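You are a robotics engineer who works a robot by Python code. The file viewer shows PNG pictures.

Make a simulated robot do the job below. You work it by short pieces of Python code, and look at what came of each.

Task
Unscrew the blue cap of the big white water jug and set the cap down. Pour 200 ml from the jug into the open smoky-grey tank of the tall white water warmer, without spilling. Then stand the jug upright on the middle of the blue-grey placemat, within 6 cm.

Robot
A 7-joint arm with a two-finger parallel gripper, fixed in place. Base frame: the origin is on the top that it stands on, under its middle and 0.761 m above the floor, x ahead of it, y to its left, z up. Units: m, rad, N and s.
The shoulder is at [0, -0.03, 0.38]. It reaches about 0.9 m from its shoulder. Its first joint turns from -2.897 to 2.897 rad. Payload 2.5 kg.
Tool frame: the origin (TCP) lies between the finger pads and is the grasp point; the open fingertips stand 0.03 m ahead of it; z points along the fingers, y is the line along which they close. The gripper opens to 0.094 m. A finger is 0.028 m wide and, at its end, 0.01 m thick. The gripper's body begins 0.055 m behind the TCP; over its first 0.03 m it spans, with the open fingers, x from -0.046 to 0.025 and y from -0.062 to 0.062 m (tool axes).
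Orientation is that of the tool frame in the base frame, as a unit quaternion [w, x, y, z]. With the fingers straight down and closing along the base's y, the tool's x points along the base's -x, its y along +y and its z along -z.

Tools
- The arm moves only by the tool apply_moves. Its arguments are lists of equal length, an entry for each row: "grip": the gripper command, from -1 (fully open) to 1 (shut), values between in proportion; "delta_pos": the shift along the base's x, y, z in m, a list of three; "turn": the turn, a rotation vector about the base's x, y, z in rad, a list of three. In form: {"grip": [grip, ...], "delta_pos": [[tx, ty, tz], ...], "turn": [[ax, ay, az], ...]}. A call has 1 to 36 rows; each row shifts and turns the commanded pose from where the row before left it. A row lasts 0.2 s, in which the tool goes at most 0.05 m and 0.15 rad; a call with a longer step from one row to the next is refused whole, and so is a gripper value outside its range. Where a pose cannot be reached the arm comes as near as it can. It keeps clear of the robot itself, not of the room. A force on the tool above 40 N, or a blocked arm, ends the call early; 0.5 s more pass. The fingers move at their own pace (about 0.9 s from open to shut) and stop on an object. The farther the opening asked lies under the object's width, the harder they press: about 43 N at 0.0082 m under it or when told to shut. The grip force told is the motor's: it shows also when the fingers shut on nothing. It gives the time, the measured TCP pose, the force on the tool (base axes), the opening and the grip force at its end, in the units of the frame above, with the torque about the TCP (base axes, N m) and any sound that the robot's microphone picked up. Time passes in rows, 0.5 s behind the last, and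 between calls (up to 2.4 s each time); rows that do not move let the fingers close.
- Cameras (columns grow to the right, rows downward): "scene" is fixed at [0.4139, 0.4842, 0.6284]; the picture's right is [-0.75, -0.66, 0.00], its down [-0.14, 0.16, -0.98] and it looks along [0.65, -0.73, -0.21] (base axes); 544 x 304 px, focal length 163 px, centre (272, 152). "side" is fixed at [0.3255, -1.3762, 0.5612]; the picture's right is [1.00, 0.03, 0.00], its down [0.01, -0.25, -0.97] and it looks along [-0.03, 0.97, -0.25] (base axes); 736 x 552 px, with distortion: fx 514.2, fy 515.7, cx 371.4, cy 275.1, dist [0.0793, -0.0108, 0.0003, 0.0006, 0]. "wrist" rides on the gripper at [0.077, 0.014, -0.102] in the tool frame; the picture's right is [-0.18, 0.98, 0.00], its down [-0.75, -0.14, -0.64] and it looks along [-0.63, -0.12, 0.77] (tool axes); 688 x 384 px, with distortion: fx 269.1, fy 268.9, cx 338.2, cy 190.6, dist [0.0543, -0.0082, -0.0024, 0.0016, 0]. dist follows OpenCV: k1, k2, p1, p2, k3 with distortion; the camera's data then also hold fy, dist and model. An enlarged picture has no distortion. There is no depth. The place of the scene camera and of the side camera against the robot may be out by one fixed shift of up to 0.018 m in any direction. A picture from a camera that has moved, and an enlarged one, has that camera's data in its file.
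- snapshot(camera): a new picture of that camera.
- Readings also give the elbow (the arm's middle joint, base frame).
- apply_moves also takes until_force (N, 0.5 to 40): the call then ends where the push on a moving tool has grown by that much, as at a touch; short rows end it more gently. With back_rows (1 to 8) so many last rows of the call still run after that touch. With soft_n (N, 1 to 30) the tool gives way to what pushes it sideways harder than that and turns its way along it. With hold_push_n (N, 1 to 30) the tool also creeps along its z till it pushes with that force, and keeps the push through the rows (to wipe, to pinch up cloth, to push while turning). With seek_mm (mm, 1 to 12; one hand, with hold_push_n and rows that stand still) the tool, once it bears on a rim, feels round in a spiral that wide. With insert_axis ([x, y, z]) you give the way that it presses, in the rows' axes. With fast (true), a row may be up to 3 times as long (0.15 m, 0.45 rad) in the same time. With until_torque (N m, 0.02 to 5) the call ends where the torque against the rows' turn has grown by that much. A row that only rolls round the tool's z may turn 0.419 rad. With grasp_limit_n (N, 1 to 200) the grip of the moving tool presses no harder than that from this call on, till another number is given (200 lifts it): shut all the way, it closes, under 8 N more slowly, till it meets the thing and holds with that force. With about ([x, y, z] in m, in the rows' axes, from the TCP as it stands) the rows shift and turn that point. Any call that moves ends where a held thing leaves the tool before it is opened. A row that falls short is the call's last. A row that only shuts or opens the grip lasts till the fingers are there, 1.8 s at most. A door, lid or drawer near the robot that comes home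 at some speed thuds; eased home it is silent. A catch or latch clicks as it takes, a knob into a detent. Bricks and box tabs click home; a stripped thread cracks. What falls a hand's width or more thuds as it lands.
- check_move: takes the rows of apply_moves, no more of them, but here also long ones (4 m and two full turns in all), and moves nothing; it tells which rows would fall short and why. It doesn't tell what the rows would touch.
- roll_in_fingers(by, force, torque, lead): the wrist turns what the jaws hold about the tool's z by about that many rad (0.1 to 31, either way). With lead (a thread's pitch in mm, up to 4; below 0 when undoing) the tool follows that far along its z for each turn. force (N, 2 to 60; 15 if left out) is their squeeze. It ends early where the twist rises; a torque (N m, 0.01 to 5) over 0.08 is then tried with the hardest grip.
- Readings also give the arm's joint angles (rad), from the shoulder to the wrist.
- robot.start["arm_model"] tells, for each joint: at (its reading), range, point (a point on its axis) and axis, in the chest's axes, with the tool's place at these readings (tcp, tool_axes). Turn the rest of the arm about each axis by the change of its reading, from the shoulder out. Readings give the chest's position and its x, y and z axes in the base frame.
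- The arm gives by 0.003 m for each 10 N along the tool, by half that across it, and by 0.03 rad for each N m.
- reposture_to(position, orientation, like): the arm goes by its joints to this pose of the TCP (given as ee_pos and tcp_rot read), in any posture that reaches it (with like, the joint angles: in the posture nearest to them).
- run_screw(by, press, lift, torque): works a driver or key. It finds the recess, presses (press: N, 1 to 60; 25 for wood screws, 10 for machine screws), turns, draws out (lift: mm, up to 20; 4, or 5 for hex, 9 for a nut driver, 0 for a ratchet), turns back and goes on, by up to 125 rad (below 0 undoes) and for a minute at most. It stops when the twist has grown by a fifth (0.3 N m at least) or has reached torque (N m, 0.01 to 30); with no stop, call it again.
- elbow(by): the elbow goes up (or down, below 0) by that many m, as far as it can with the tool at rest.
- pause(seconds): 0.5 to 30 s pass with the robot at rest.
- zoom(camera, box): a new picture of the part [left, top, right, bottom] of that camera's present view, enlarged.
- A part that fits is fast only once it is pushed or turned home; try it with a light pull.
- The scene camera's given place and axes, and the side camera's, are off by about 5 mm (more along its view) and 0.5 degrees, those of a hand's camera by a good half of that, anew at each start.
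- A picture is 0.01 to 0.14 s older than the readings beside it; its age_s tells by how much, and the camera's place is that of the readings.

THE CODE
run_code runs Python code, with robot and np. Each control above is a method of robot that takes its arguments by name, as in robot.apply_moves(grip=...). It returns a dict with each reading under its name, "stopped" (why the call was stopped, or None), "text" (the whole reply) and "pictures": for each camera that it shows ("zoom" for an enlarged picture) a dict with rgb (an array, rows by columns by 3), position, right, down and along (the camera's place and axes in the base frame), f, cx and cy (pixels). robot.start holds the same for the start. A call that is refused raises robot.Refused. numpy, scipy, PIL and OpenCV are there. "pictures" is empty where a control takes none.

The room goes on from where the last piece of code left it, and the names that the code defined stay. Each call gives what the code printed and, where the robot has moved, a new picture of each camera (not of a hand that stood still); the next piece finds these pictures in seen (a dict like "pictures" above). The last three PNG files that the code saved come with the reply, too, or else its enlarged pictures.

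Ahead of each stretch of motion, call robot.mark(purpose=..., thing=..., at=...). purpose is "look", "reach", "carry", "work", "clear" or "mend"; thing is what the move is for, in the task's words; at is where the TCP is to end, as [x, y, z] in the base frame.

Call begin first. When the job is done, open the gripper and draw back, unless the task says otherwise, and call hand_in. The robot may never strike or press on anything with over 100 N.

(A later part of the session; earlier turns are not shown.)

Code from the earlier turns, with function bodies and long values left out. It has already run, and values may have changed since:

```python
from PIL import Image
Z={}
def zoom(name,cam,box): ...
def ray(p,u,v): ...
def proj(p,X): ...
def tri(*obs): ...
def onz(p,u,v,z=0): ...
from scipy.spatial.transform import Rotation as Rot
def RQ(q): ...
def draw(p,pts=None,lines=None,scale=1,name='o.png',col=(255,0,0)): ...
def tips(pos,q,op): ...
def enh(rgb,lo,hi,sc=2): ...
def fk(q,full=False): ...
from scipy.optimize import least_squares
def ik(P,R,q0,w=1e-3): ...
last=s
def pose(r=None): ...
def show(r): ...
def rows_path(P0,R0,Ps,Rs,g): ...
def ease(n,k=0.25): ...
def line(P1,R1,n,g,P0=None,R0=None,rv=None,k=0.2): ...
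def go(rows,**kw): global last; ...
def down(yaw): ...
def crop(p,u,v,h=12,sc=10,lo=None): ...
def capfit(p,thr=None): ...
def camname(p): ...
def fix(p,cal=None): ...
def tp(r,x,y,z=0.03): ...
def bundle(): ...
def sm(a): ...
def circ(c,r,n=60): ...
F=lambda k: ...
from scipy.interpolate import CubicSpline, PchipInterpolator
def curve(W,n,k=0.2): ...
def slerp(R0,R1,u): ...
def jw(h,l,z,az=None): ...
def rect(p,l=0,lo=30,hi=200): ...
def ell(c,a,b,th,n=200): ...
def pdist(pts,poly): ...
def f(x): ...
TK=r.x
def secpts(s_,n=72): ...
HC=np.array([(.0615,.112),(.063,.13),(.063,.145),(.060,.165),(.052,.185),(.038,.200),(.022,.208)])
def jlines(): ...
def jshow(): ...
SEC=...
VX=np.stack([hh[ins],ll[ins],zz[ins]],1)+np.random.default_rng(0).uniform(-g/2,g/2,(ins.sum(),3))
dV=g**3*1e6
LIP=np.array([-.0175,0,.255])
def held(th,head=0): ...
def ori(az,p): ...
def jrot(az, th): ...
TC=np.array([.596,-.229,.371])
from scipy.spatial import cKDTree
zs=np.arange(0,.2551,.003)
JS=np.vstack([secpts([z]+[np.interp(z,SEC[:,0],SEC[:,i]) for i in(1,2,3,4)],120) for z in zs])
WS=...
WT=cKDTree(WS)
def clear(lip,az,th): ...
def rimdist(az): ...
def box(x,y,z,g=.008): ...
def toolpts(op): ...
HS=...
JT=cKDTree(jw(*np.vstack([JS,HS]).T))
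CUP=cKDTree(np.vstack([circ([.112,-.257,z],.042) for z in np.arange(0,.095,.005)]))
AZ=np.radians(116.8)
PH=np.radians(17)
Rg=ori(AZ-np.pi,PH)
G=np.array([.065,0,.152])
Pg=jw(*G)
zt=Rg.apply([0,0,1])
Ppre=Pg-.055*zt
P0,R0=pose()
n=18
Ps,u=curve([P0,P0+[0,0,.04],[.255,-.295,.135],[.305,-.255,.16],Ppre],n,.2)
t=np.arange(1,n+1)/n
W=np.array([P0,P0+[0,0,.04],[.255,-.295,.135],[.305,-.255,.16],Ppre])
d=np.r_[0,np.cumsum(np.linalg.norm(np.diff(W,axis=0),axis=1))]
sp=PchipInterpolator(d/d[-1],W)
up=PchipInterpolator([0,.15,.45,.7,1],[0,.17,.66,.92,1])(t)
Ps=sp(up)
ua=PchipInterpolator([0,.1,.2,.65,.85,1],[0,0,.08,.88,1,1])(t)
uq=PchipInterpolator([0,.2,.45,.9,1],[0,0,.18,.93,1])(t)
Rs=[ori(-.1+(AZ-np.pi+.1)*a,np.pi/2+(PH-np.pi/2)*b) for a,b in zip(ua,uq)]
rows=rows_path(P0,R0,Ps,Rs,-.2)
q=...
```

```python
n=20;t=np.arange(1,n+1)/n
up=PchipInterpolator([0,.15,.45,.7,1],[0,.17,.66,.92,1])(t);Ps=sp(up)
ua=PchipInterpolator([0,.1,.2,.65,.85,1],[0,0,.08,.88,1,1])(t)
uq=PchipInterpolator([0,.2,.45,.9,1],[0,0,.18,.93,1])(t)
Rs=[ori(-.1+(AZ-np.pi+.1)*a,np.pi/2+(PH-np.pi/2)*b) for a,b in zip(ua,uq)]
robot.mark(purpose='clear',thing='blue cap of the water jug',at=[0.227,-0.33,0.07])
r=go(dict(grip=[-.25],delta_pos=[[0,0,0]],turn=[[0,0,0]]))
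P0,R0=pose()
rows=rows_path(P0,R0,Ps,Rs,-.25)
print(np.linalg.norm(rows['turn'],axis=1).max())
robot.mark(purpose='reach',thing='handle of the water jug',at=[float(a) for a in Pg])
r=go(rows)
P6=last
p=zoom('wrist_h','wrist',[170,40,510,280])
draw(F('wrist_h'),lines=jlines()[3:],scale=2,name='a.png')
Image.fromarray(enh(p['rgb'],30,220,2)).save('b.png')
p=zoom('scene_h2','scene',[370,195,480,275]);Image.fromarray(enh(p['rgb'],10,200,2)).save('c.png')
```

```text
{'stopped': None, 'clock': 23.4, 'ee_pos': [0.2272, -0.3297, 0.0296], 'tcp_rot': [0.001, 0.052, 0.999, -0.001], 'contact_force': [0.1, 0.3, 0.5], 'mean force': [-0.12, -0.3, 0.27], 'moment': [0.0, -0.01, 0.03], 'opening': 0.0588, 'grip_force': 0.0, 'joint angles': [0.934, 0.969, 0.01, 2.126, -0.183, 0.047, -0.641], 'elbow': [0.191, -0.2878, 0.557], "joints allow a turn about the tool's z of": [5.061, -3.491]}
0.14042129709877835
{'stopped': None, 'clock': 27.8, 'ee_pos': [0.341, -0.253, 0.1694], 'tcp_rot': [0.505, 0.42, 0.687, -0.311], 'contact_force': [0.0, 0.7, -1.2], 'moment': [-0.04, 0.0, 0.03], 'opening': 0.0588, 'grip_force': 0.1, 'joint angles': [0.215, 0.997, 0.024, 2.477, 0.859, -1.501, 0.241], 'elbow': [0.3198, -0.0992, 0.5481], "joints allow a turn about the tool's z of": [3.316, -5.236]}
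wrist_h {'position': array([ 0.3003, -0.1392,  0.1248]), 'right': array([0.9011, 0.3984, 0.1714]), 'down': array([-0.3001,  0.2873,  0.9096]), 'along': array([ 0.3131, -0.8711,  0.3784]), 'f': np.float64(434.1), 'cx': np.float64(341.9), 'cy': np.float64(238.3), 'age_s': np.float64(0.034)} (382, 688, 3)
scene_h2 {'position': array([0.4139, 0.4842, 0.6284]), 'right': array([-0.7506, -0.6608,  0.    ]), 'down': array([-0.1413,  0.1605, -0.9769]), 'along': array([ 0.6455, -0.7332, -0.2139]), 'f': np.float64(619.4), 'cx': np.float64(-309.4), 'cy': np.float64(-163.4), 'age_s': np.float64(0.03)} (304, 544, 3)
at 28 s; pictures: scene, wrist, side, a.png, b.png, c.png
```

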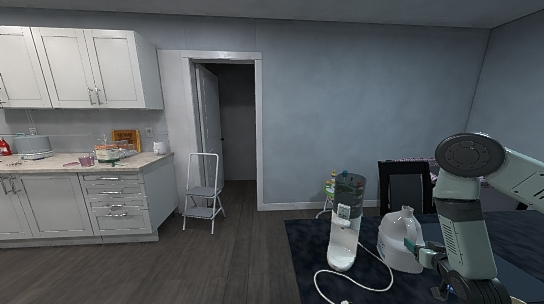

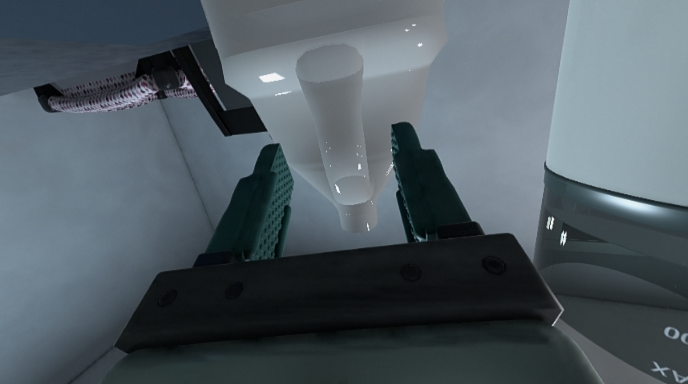

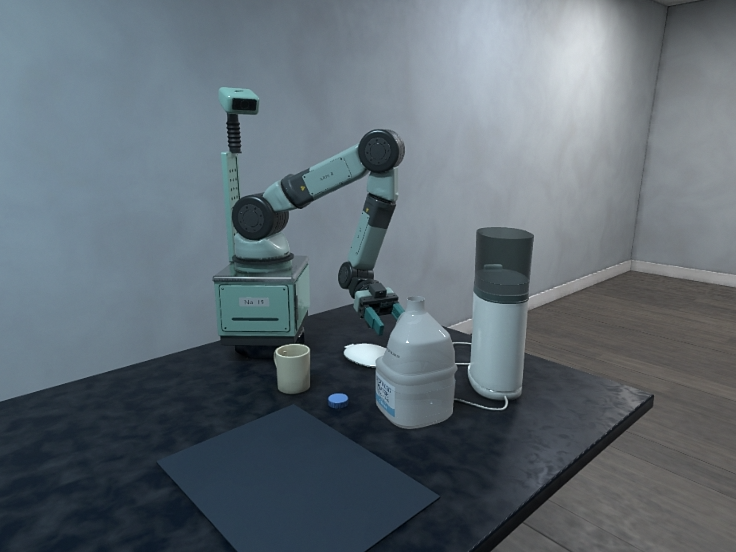

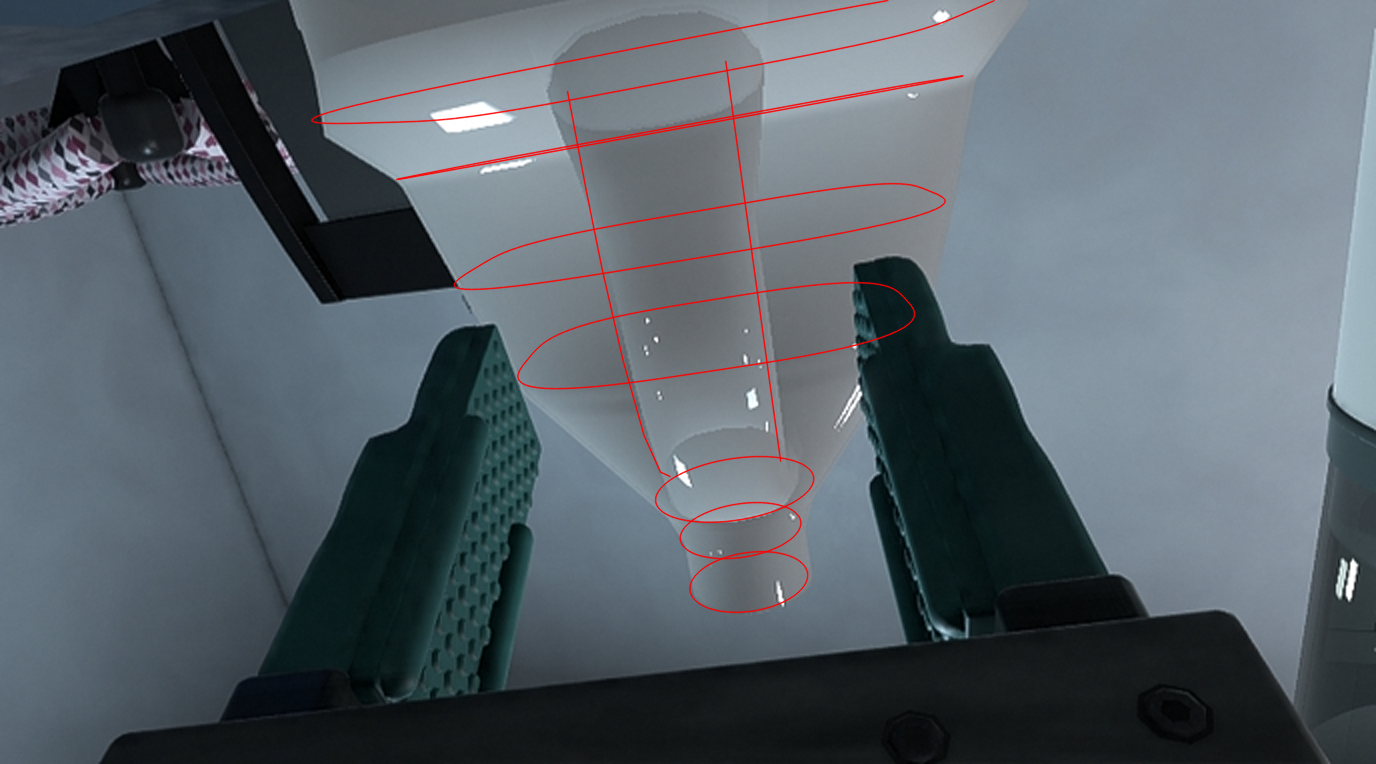

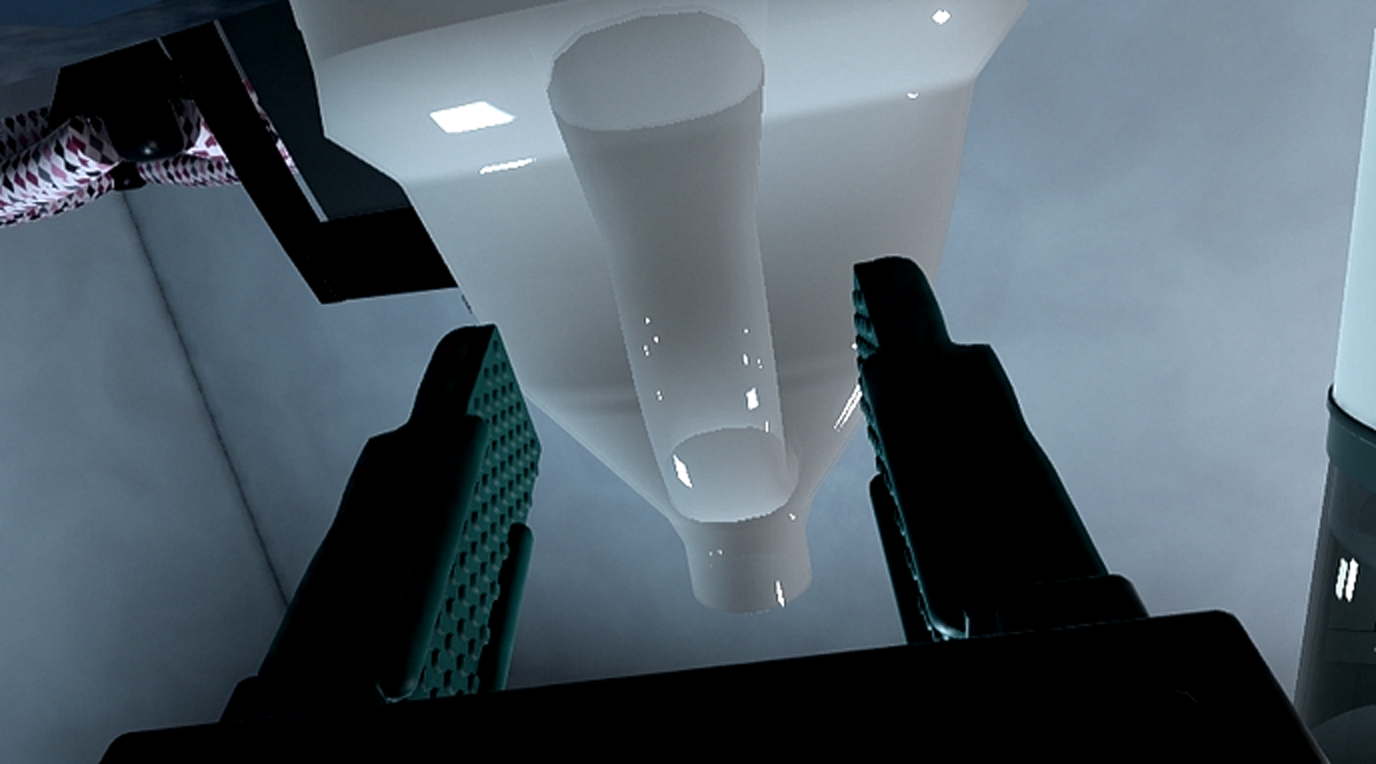

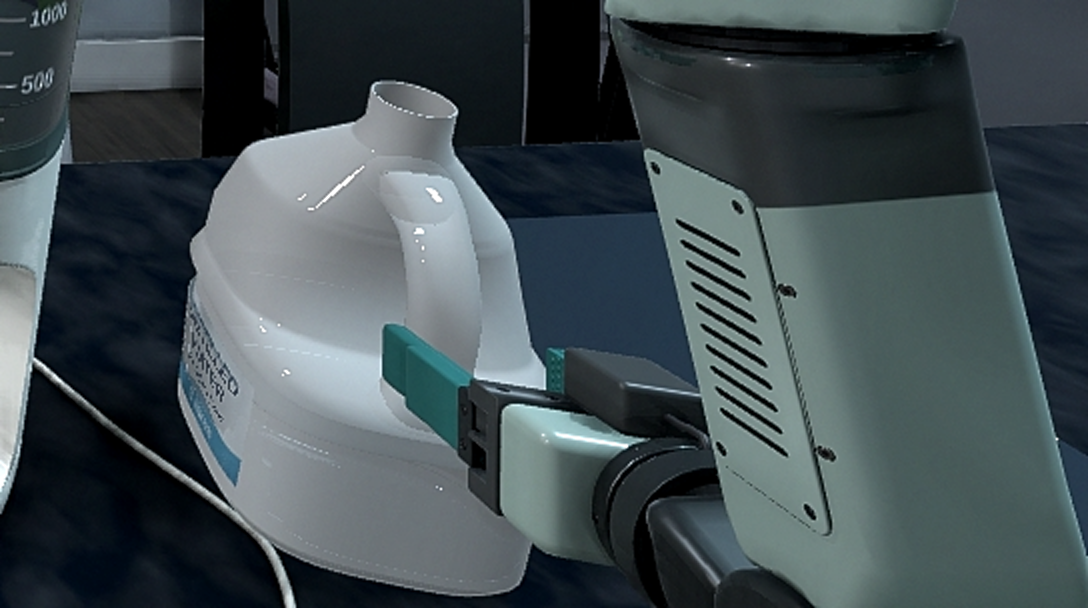

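```python
J0=jw(0,-.001,0)
G=np.array([.065,0,.153]);Pg=jw(*G)
P0,R0=pose()
Pa=Pg-.016*zt
Ps=[P0+(Pa-P0)*a for a in np.linspace(0,1,9)[1:]]+[Pa+zt*a for a in(.004,.007,.009,.011,.013,.015,.017,.019)]
Rs=slerp(R0,Rg,np.clip(np.arange(1,17)/4,0,1))
gs=list(np.linspace(-.25,.06,7)[1:])+[.06]*10
robot.mark(purpose='reach',thing='handle of the water jug',at=[float(a) for a in Pg])
r=go(rows_path(P0,R0,Ps,Rs,gs),until_force=2.5)
P,R=pose();print('beyond plan',(P-Pg)@zt,P-Pg)
p=zoom('wrist_h2','wrist',[170,0,510,280])
draw(F('wrist_h2'),lines=jlines()[3:],scale=2,name='a.png')
p=zoom('scene_h3','scene',[385,215,445,265]);Image.fromarray(enh(p['rgb'],10,200,2)).save('c.png')
```

```text
{'stopped': "stopped in row 16: the force on the tool changed by as much as was asked; the commanded pose now lies on the row's line, as far along as the tool got", 'clock': 31.5, 'ee_pos': [0.3666, -0.2992, 0.1511], 'tcp_rot': [0.506, 0.426, 0.682, -0.311], 'contact_force': [0.1, 0.2, 0.5], 'moment': [0.02, 0.01, 0.01], 'opening': 0.0441, 'grip_force': 0.0, 'joint angles': [0.288, 1.031, -0.033, 2.342, 0.757, -1.419, 0.194], 'elbow': [0.32, -0.1255, 0.5361], "joints allow a turn about the tool's z of": [3.84, -5.236], 'stopped in row 16': "the force on the tool changed by as much as was asked; the commanded pose now lies on the row's line, as far along as the tool got"}
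beyond plan 0.0007085871125157432 [ 0.0006  0.0001 -0.0019]
wrist_h2 {'position': array([ 0.3273, -0.1839,  0.1077]), 'right': array([0.9032, 0.3892, 0.1809]), 'down': array([-0.306 ,  0.2886,  0.9072]), 'along': array([ 0.3009, -0.8748,  0.3797]), 'f': np.float64(374.7), 'cx': np.float64(342.1), 'cy': np.float64(258.0), 'age_s': np.float64(0.047)} (382, 688, 3)
scene_h3 {'position': array([0.4139, 0.4842, 0.6284]), 'right': array([-0.7506, -0.6608,  0.    ]), 'down': array([-0.1413,  0.1605, -0.9769]), 'along': array([ 0.6455, -0.7332, -0.2139]), 'f': np.float64(991.0), 'cx': np.float64(-597.4), 'cy': np.float64(-383.0), 'age_s': np.float64(0.042)} (304, 544, 3)
at 32 s; pictures: scene, wrist, side, a.png, c.png
```

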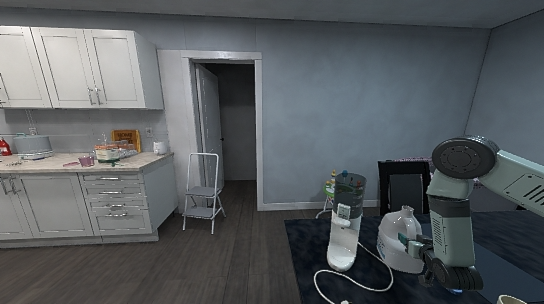

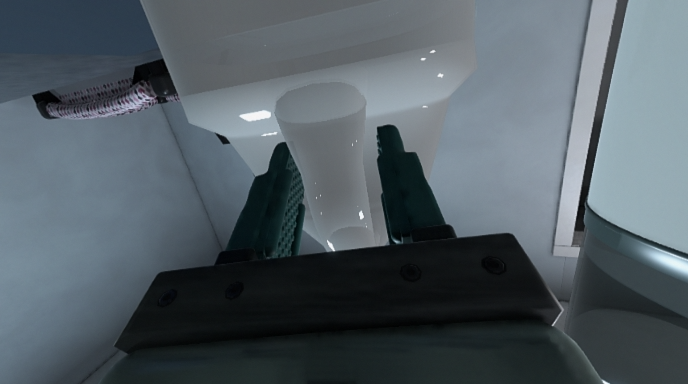

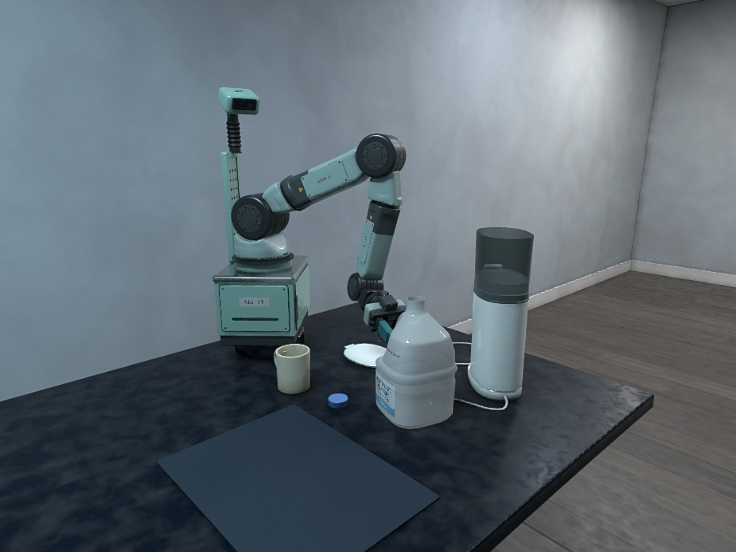

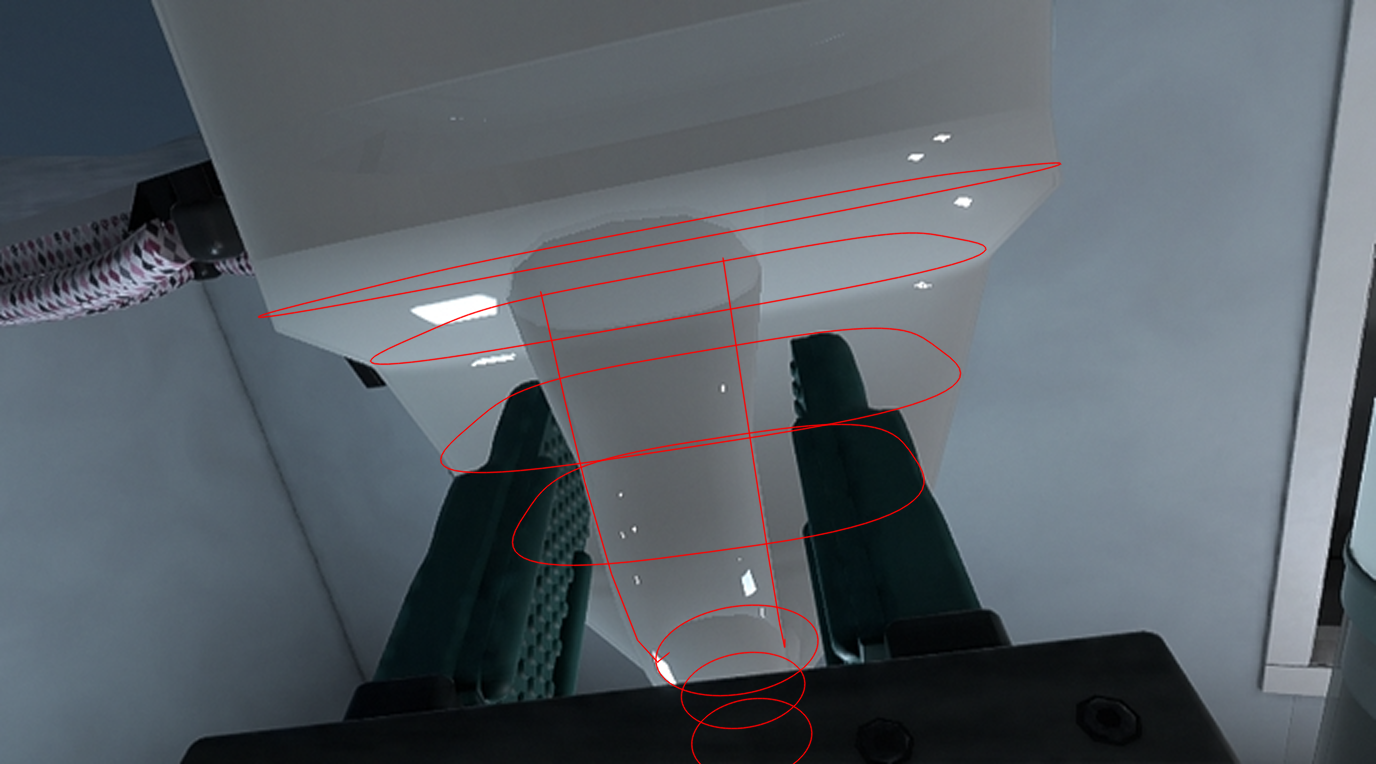

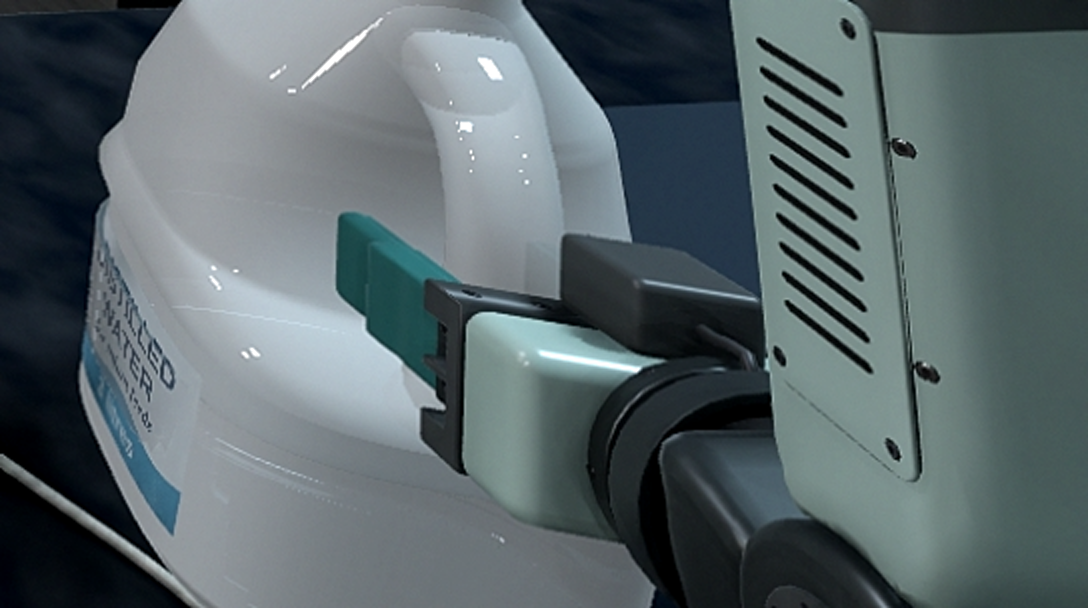

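```python
robot.mark(purpose='reach',thing='handle of the water jug',at=[float(a) for a in pose()[0]])
r=go(dict(grip=[1.0],delta_pos=[[0,0,0]],turn=[[0,0,0]]))
P7=last
zoom('wrist_ref','wrist',[130,0,510,280]);zoom('side_ref','side',[350,270,490,440])
robot.mark(purpose='carry',thing='water jug',at=[0.3666,-0.2992,0.19])
dz=[.002,.004,.006,.008,.008,.006,.004,0,0,0]
r=go(dict(grip=[1.0]*len(dz),delta_pos=[[0,0,a] for a in dz],turn=[[0,0,0]]*len(dz)))
P8=last
zoom('wrist_l1','wrist',[130,0,510,280]);zoom('side_l1','side',[350,270,490,440])
Image.fromarray(np.hstack([enh(Z[k]['rgb'],20,200,1) for k in('wrist_ref','wrist_l1')])).save('a.png')
Image.fromarray(np.hstack([enh(Z[k]['rgb'],20,200,1) for k in('side_ref','side_l1')])).save('b.png')
```

```text
{'stopped': None, 'clock': 32.4, 'ee_pos': [0.366, -0.2991, 0.1511], 'tcp_rot': [0.507, 0.424, 0.683, -0.311], 'contact_force': [-2.2, -1.6, 0.3], 'mean force': [-1.26, -0.27, 0.19], 'moment': [0.03, -0.04, -0.07], 'opening': 0.034, 'grip_force': 42.4, 'joint angles': [0.29, 1.033, -0.035, 2.346, 0.752, -1.422, 0.197], 'elbow': [0.3187, -0.1257, 0.5327], "joints allow a turn about the tool's z of": [3.84, -5.236]}
wrist_ref {'position': array([ 0.3261, -0.1854,  0.1084]), 'right': array([0.9029, 0.3895, 0.1816]), 'down': array([-0.3071,  0.2891,  0.9068]), 'along': array([ 0.3007, -0.8744,  0.3806]), 'f': np.float64(374.7), 'cx': np.float64(368.3), 'cy': np.float64(258.0), 'age_s': np.float64(0.045)} (382, 688, 3)
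side_ref {'position': array([ 0.3255, -1.3762,  0.5612]), 'right': array([0.9994, 0.0349, 0.    ]), 'down': array([ 0.0087, -0.2504, -0.9681]), 'along': array([-0.0338,  0.9675, -0.2506]), 'f': np.float64(1683.0), 'cx': np.float64(209.8), 'cy': np.float64(16.5), 'age_s': np.float64(0.042)} (550, 736, 3)
{'stopped': None, 'clock': 34.5, 'ee_pos': [0.3656, -0.2989, 0.1899], 'tcp_rot': [0.508, 0.422, 0.683, -0.312], 'contact_force': [-0.3, -0.3, -11.9], 'mean force': [0.7, -1.21, -11.5], 'moment': [0.06, 0.05, -0.03], 'opening': 0.0323, 'grip_force': 42.3, 'joint angles': [0.283, 0.911, -0.047, 2.403, 0.752, -1.374, 0.154], 'elbow': [0.2999, -0.1188, 0.579], "joints allow a turn about the tool's z of": [3.84, -5.236]}
wrist_l1 {'position': array([ 0.326 , -0.1865,  0.1457]), 'right': array([0.9016, 0.3944, 0.1778]), 'down': array([-0.3058,  0.2902,  0.9069]), 'along': array([ 0.3061, -0.8719,  0.3822]), 'f': np.float64(374.7), 'cx': np.float64(368.3), 'cy': np.float64(258.0), 'age_s': np.float64(0.02)} (382, 688, 3)
side_l1 {'position': array([ 0.3255, -1.3762,  0.5612]), 'right': array([0.9994, 0.0349, 0.    ]), 'down': array([ 0.0087, -0.2504, -0.9681]), 'along': array([-0.0338,  0.9675, -0.2506]), 'f': np.float64(1683.0), 'cx': np.float64(209.8), 'cy': np.float64(16.5), 'age_s': np.float64(0.018)} (550, 736, 3)
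at 35 s; pictures: scene, wrist, side, a.png, b.png
```

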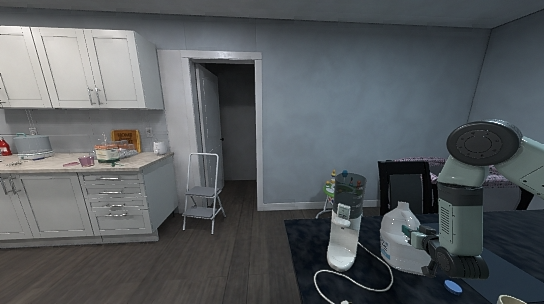

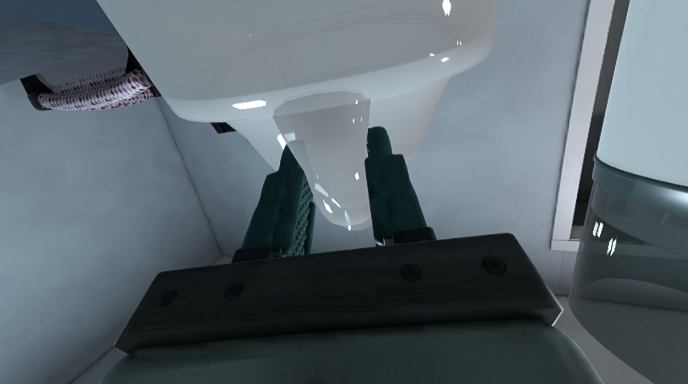

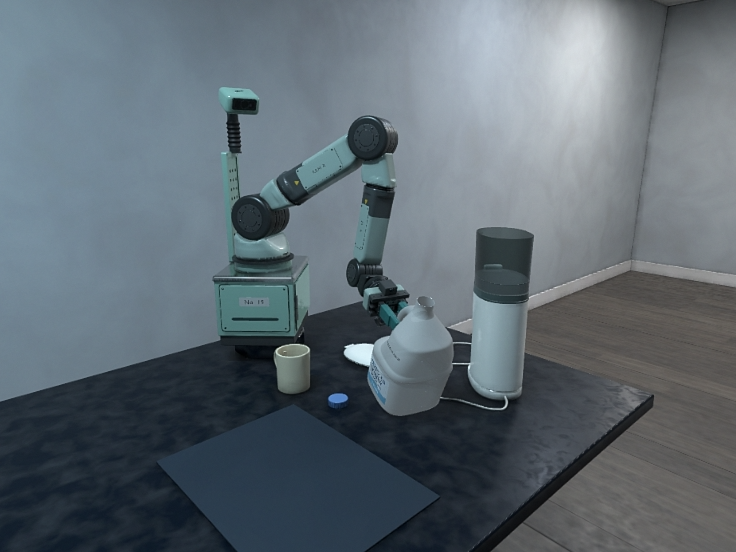

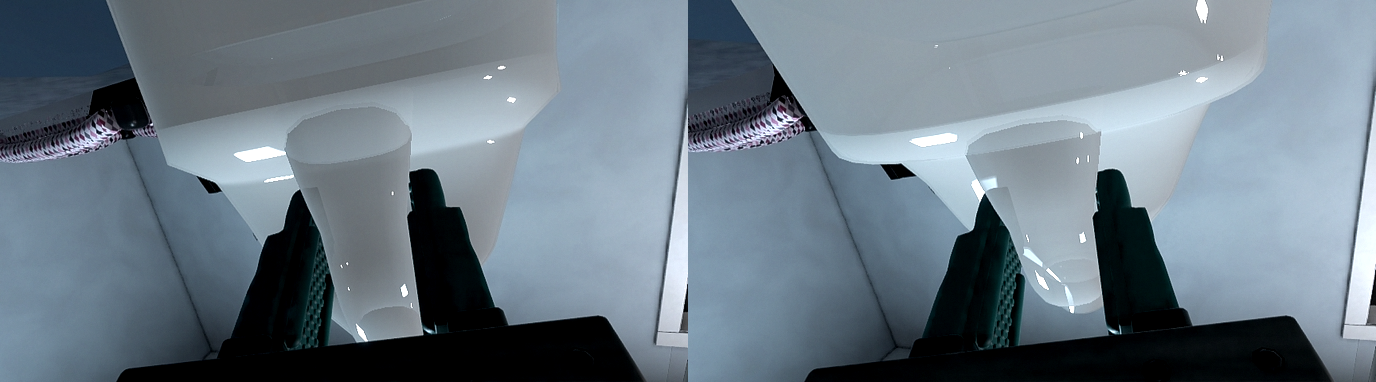

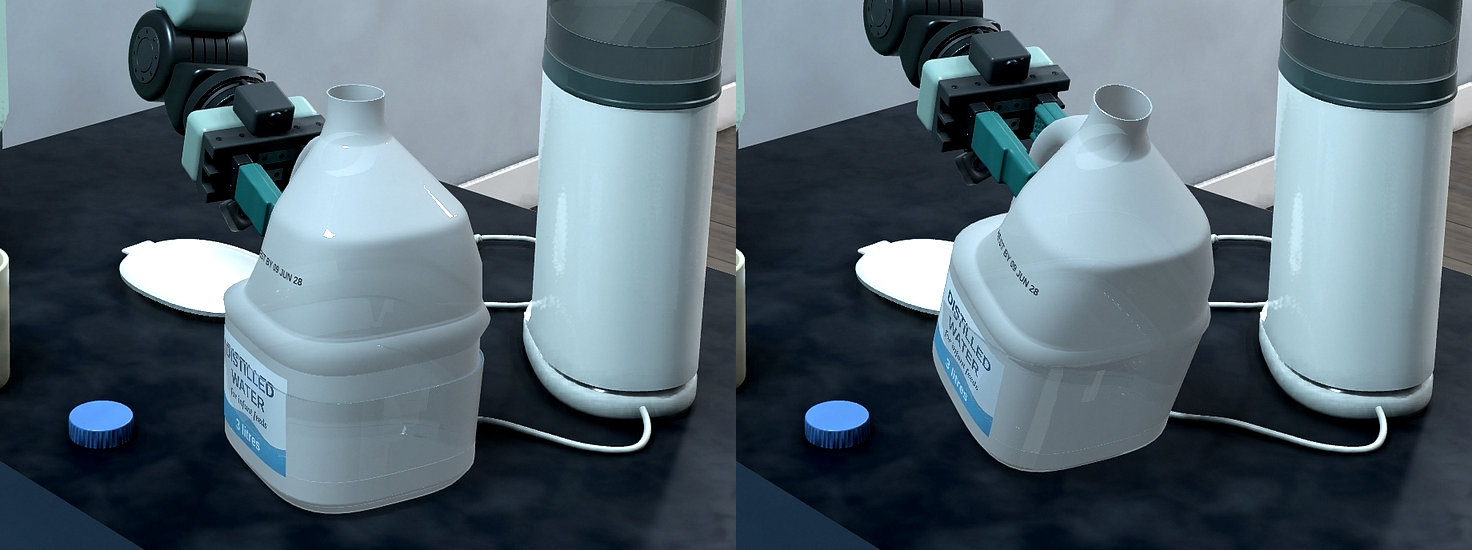

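```python
zoom('side_l1b','side',[395,280,455,330]);zoom('scene_l1','scene',[370,190,450,280])
r=robot.pause(seconds=1);show(r);last=r
zoom('side_l1c','side',[395,280,455,330])
Image.fromarray(np.hstack([enh(Z[k]['rgb'],20,200,1) for k in('side_l1b','side_l1c')])).save('a.png')
Image.fromarray(enh(Z['scene_l1']['rgb'],10,200,2.5)).save('b.png')
zoom('wrist_l1b','wrist',[240,80,440,260])
Image.fromarray(enh(Z['wrist_l1b']['rgb'],0,170,2)).save('c.png')
```

```text
side_l1b {'position': array([ 0.3255, -1.3762,  0.5612]), 'right': array([0.9994, 0.0349, 0.    ]), 'down': array([ 0.0087, -0.2504, -0.9681]), 'along': array([-0.0338,  0.9675, -0.2506]), 'f': np.float64(5681.4), 'cx': np.float64(-222.8), 'cy': np.float64(-53.5), 'age_s': np.float64(0.018)} (550, 736, 3)
scene_l1 {'position': array([0.4139, 0.4842, 0.6284]), 'right': array([-0.7506, -0.6608,  0.    ]), 'down': array([-0.1413,  0.1605, -0.9769]), 'along': array([ 0.6455, -0.7332, -0.2139]), 'f': np.float64(550.6), 'cx': np.float64(-194.1), 'cy': np.float64(-128.4), 'age_s': np.float64(0.016)} (304, 544, 3)
{'stopped': None, 'clock': 35.5, 'ee_pos': [0.3657, -0.299, 0.19], 'tcp_rot': [0.507, 0.422, 0.684, -0.312], 'contact_force': [0.3, -1.9, -11.9], 'mean force': [0.4, -0.73, -11.61], 'moment': [0.05, 0.08, -0.01], 'opening': 0.0323, 'grip_force': 43.4, 'joint angles': [0.283, 0.911, -0.047, 2.403, 0.754, -1.374, 0.152], 'elbow': [0.2999, -0.1188, 0.579]}
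side_l1c {'position': array([ 0.3255, -1.3762,  0.5612]), 'right': array([0.9994, 0.0349, 0.    ]), 'down': array([ 0.0087, -0.2504, -0.9681]), 'along': array([-0.0338,  0.9675, -0.2506]), 'f': np.float64(5681.4), 'cx': np.float64(-222.8), 'cy': np.float64(-53.5), 'age_s': np.float64(0.016)} (550, 736, 3)
wrist_l1b {'position': array([ 0.3261, -0.1865,  0.1458]), 'right': array([0.9017, 0.3943, 0.1776]), 'down': array([-0.3055,  0.2903,  0.9069]), 'along': array([ 0.306 , -0.8719,  0.3823]), 'f': np.float64(575.5), 'cx': np.float64(340.5), 'cy': np.float64(233.9), 'age_s': np.float64(0.018)} (382, 688, 3)
at 36 s; pictures: scene, wrist, side, a.png, b.png, c.png
```

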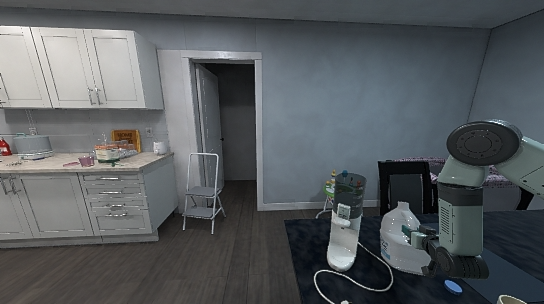

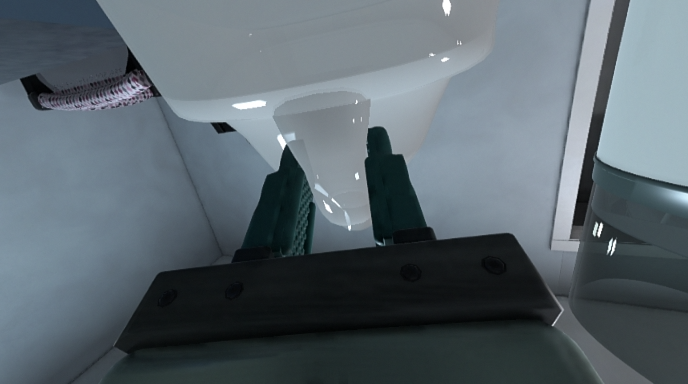

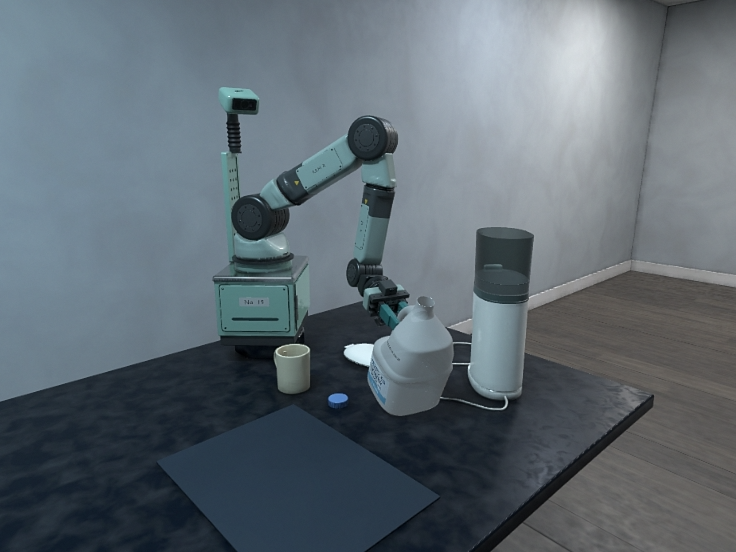

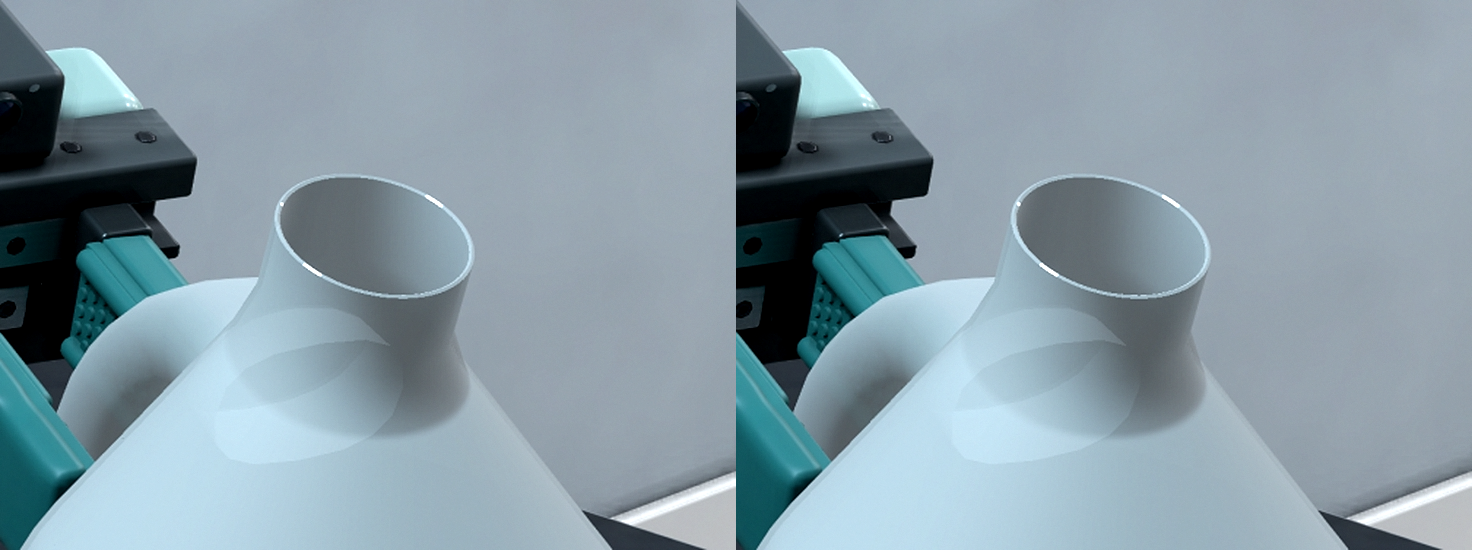

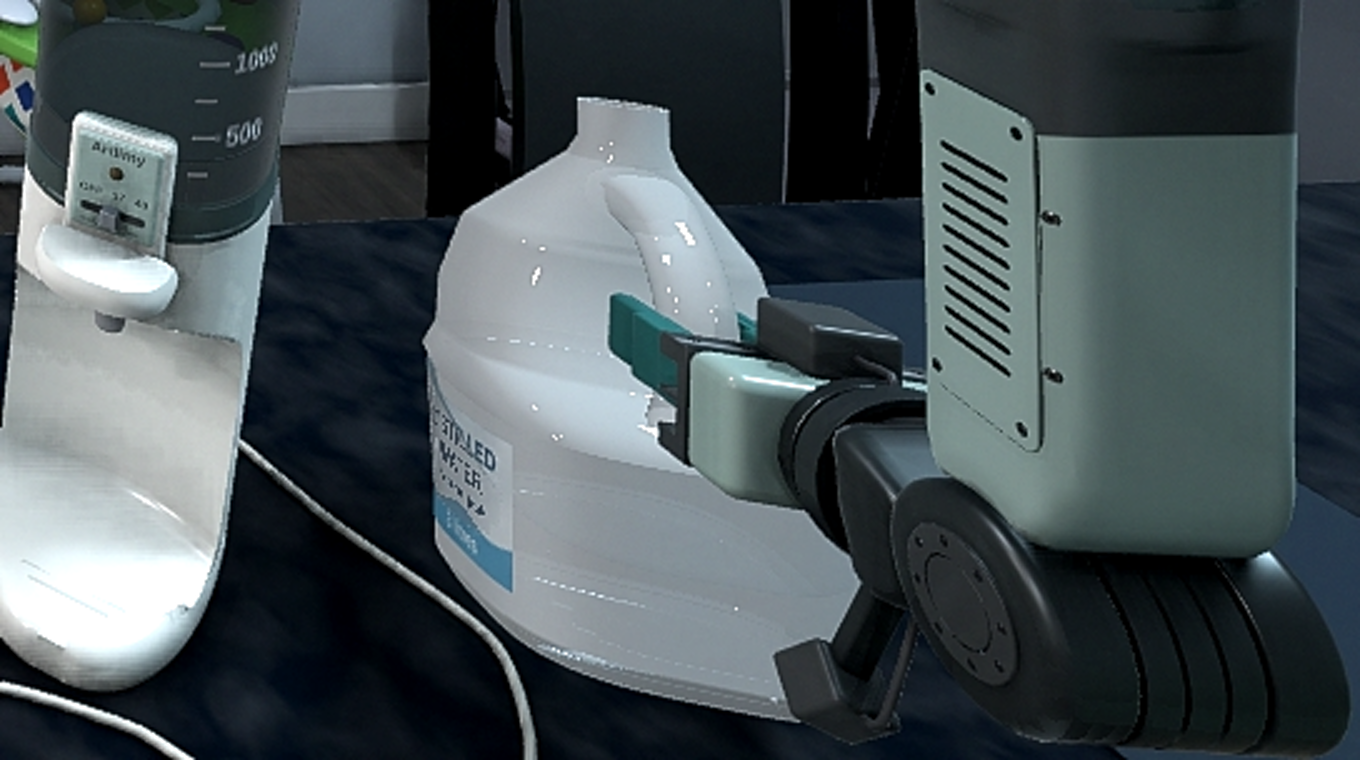

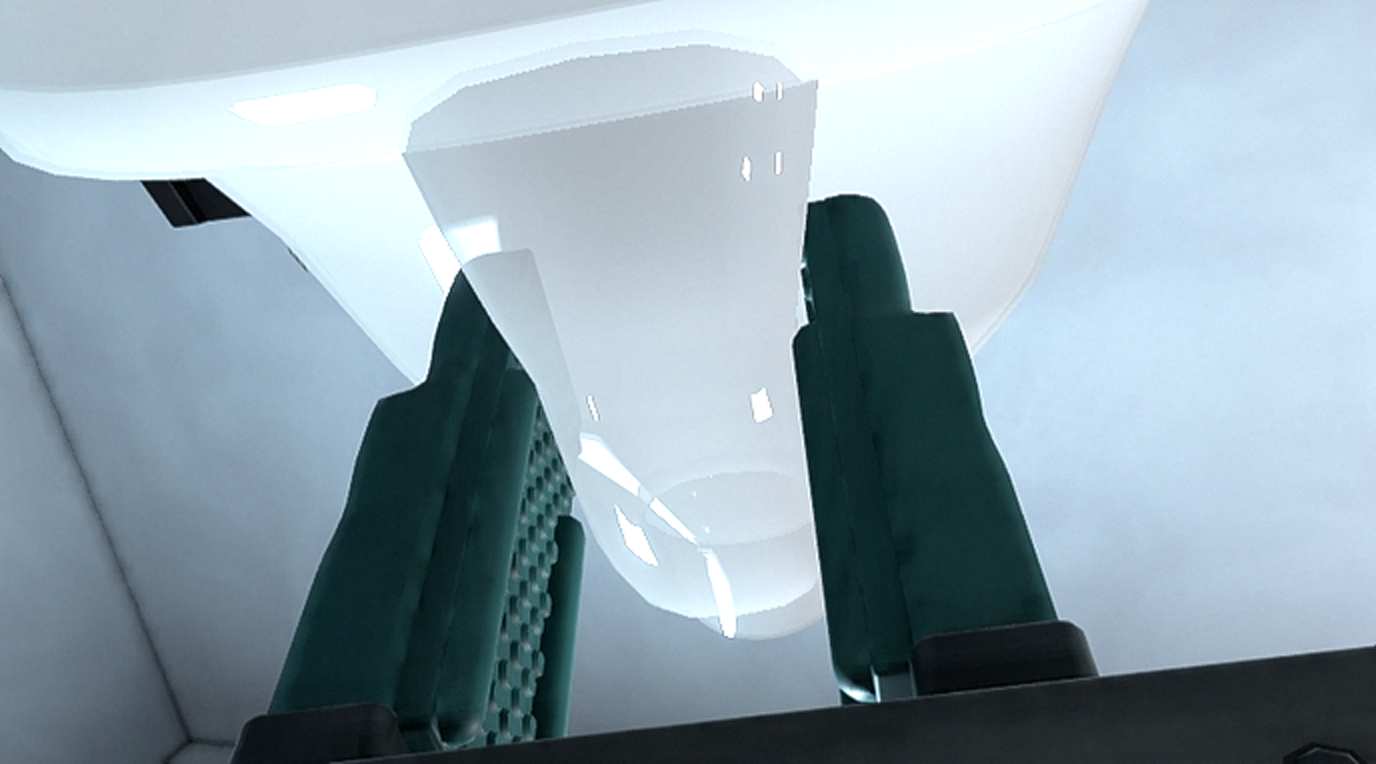

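```python
def mouth(RJ,tJ,r=.0187,n=100): return tJ+RJ.apply(circ([0,0,.255],r,n))
msp=np.array([(275,216),(345,174),(474,255),(400,298),(320,275),(440,199),(290,186),(460,286),(400,181),(360,293)])
def f(x):
    RJ=Rot.from_rotvec(x[3:6])*jrot(AZ-np.pi,0);t=x[:3]-RJ.apply([0,0,.255])
    e=list(pdist(msp,proj(F('side_l1b'),mouth(RJ,t))))
    e+=list((proj(F('scene_l1'),x[:3])[0]-[249.3,41.5])*2)
    e.append(x[5]/.02);e.append((x[:3]-J0)@[-np.sin(AZ),np.cos(AZ),0]/.001)
    return np.array(e)
r=least_squares(f,np.r_[.42,-.40,.265,np.array([np.sin(AZ),-np.cos(AZ),0])*.4],x_scale=[1e-3]*3+[.01]*3);print(r.x,np.degrees(np.linalg.norm(r.x[3:])),r.fun.round(1))
RJ=Rot.from_rotvec(r.x[3:6])*jrot(AZ-np.pi,0);tJ=r.x[:3]-RJ.apply([0,0,.255])
def jl2(RJ,tJ):
    L=[tJ+RJ.apply(secpts(s_)) for s_ in SEC]
    for l in(-.015,.015): L.append(tJ+RJ.apply(np.stack([HC[:,0],HC[:,0]*0+l,HC[:,1]],1)))
    return L
draw(F('side_l1'),lines=jl2(RJ,tJ),scale=2,name='a.png');draw(F('wrist_l1'),lines=jl2(RJ,tJ),scale=2,name='b.png')
print('lowest',(tJ+RJ.apply(JS))[:,2].min())
P,R=pose()
for nm,v in[('tcp',[0,0,0]),('lowrib',[.0115,0,.003]),('uprib',[-.0115,0,.003]),('lowtip',[.014,0,.03]),('uptip',[-.014,0,.03])]:
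    print(nm,RJ.inv().apply(P+R.apply(v)-tJ).round(4),'was',jrot(AZ-np.pi,0).inv().apply(pose(P7)[0]+pose(P7)[1].apply(v)-J0).round(4))
upv=RJ.inv().apply([0,0,1]);hv=VX@upv;k=np.argsort(hv)[:int(1460/dV)];com=tJ+RJ.apply(VX[k].mean(0));print('com rel tcp',com-P,(com-P)@[np.cos(AZ),np.sin(AZ),0])
```

```text
[ 0.4125 -0.3925  0.2593  0.3342  0.1798 -0.0003] 21.744095783420324 [ 0.5  2.1  1.9  0.8  0.5  1.9  0.8  1.5  0.4  0.6 -1.2 -0.1 -0.   0.4]
lowest -0.0021494493643596686
tcp [ 0.0715 -0.0012  0.1519] was [ 0.0652 -0.0001  0.1511]
lowrib [ 0.0675 -0.0013  0.1407] was [ 0.0657 -0.0002  0.1392]
uprib [ 0.0694 -0.001   0.1636] was [ 0.059  -0.      0.1612]
lowtip [ 0.0404 -0.0013  0.1405] was [ 0.0406 -0.0001  0.1289]
uptip [ 0.0427 -0.001   0.1684] was [0.0324 0.     0.1557]
com rel tcp [ 0.0129 -0.0303 -0.1316] -0.03282813627568905
at 36 s; pictures: a.png, b.png
```

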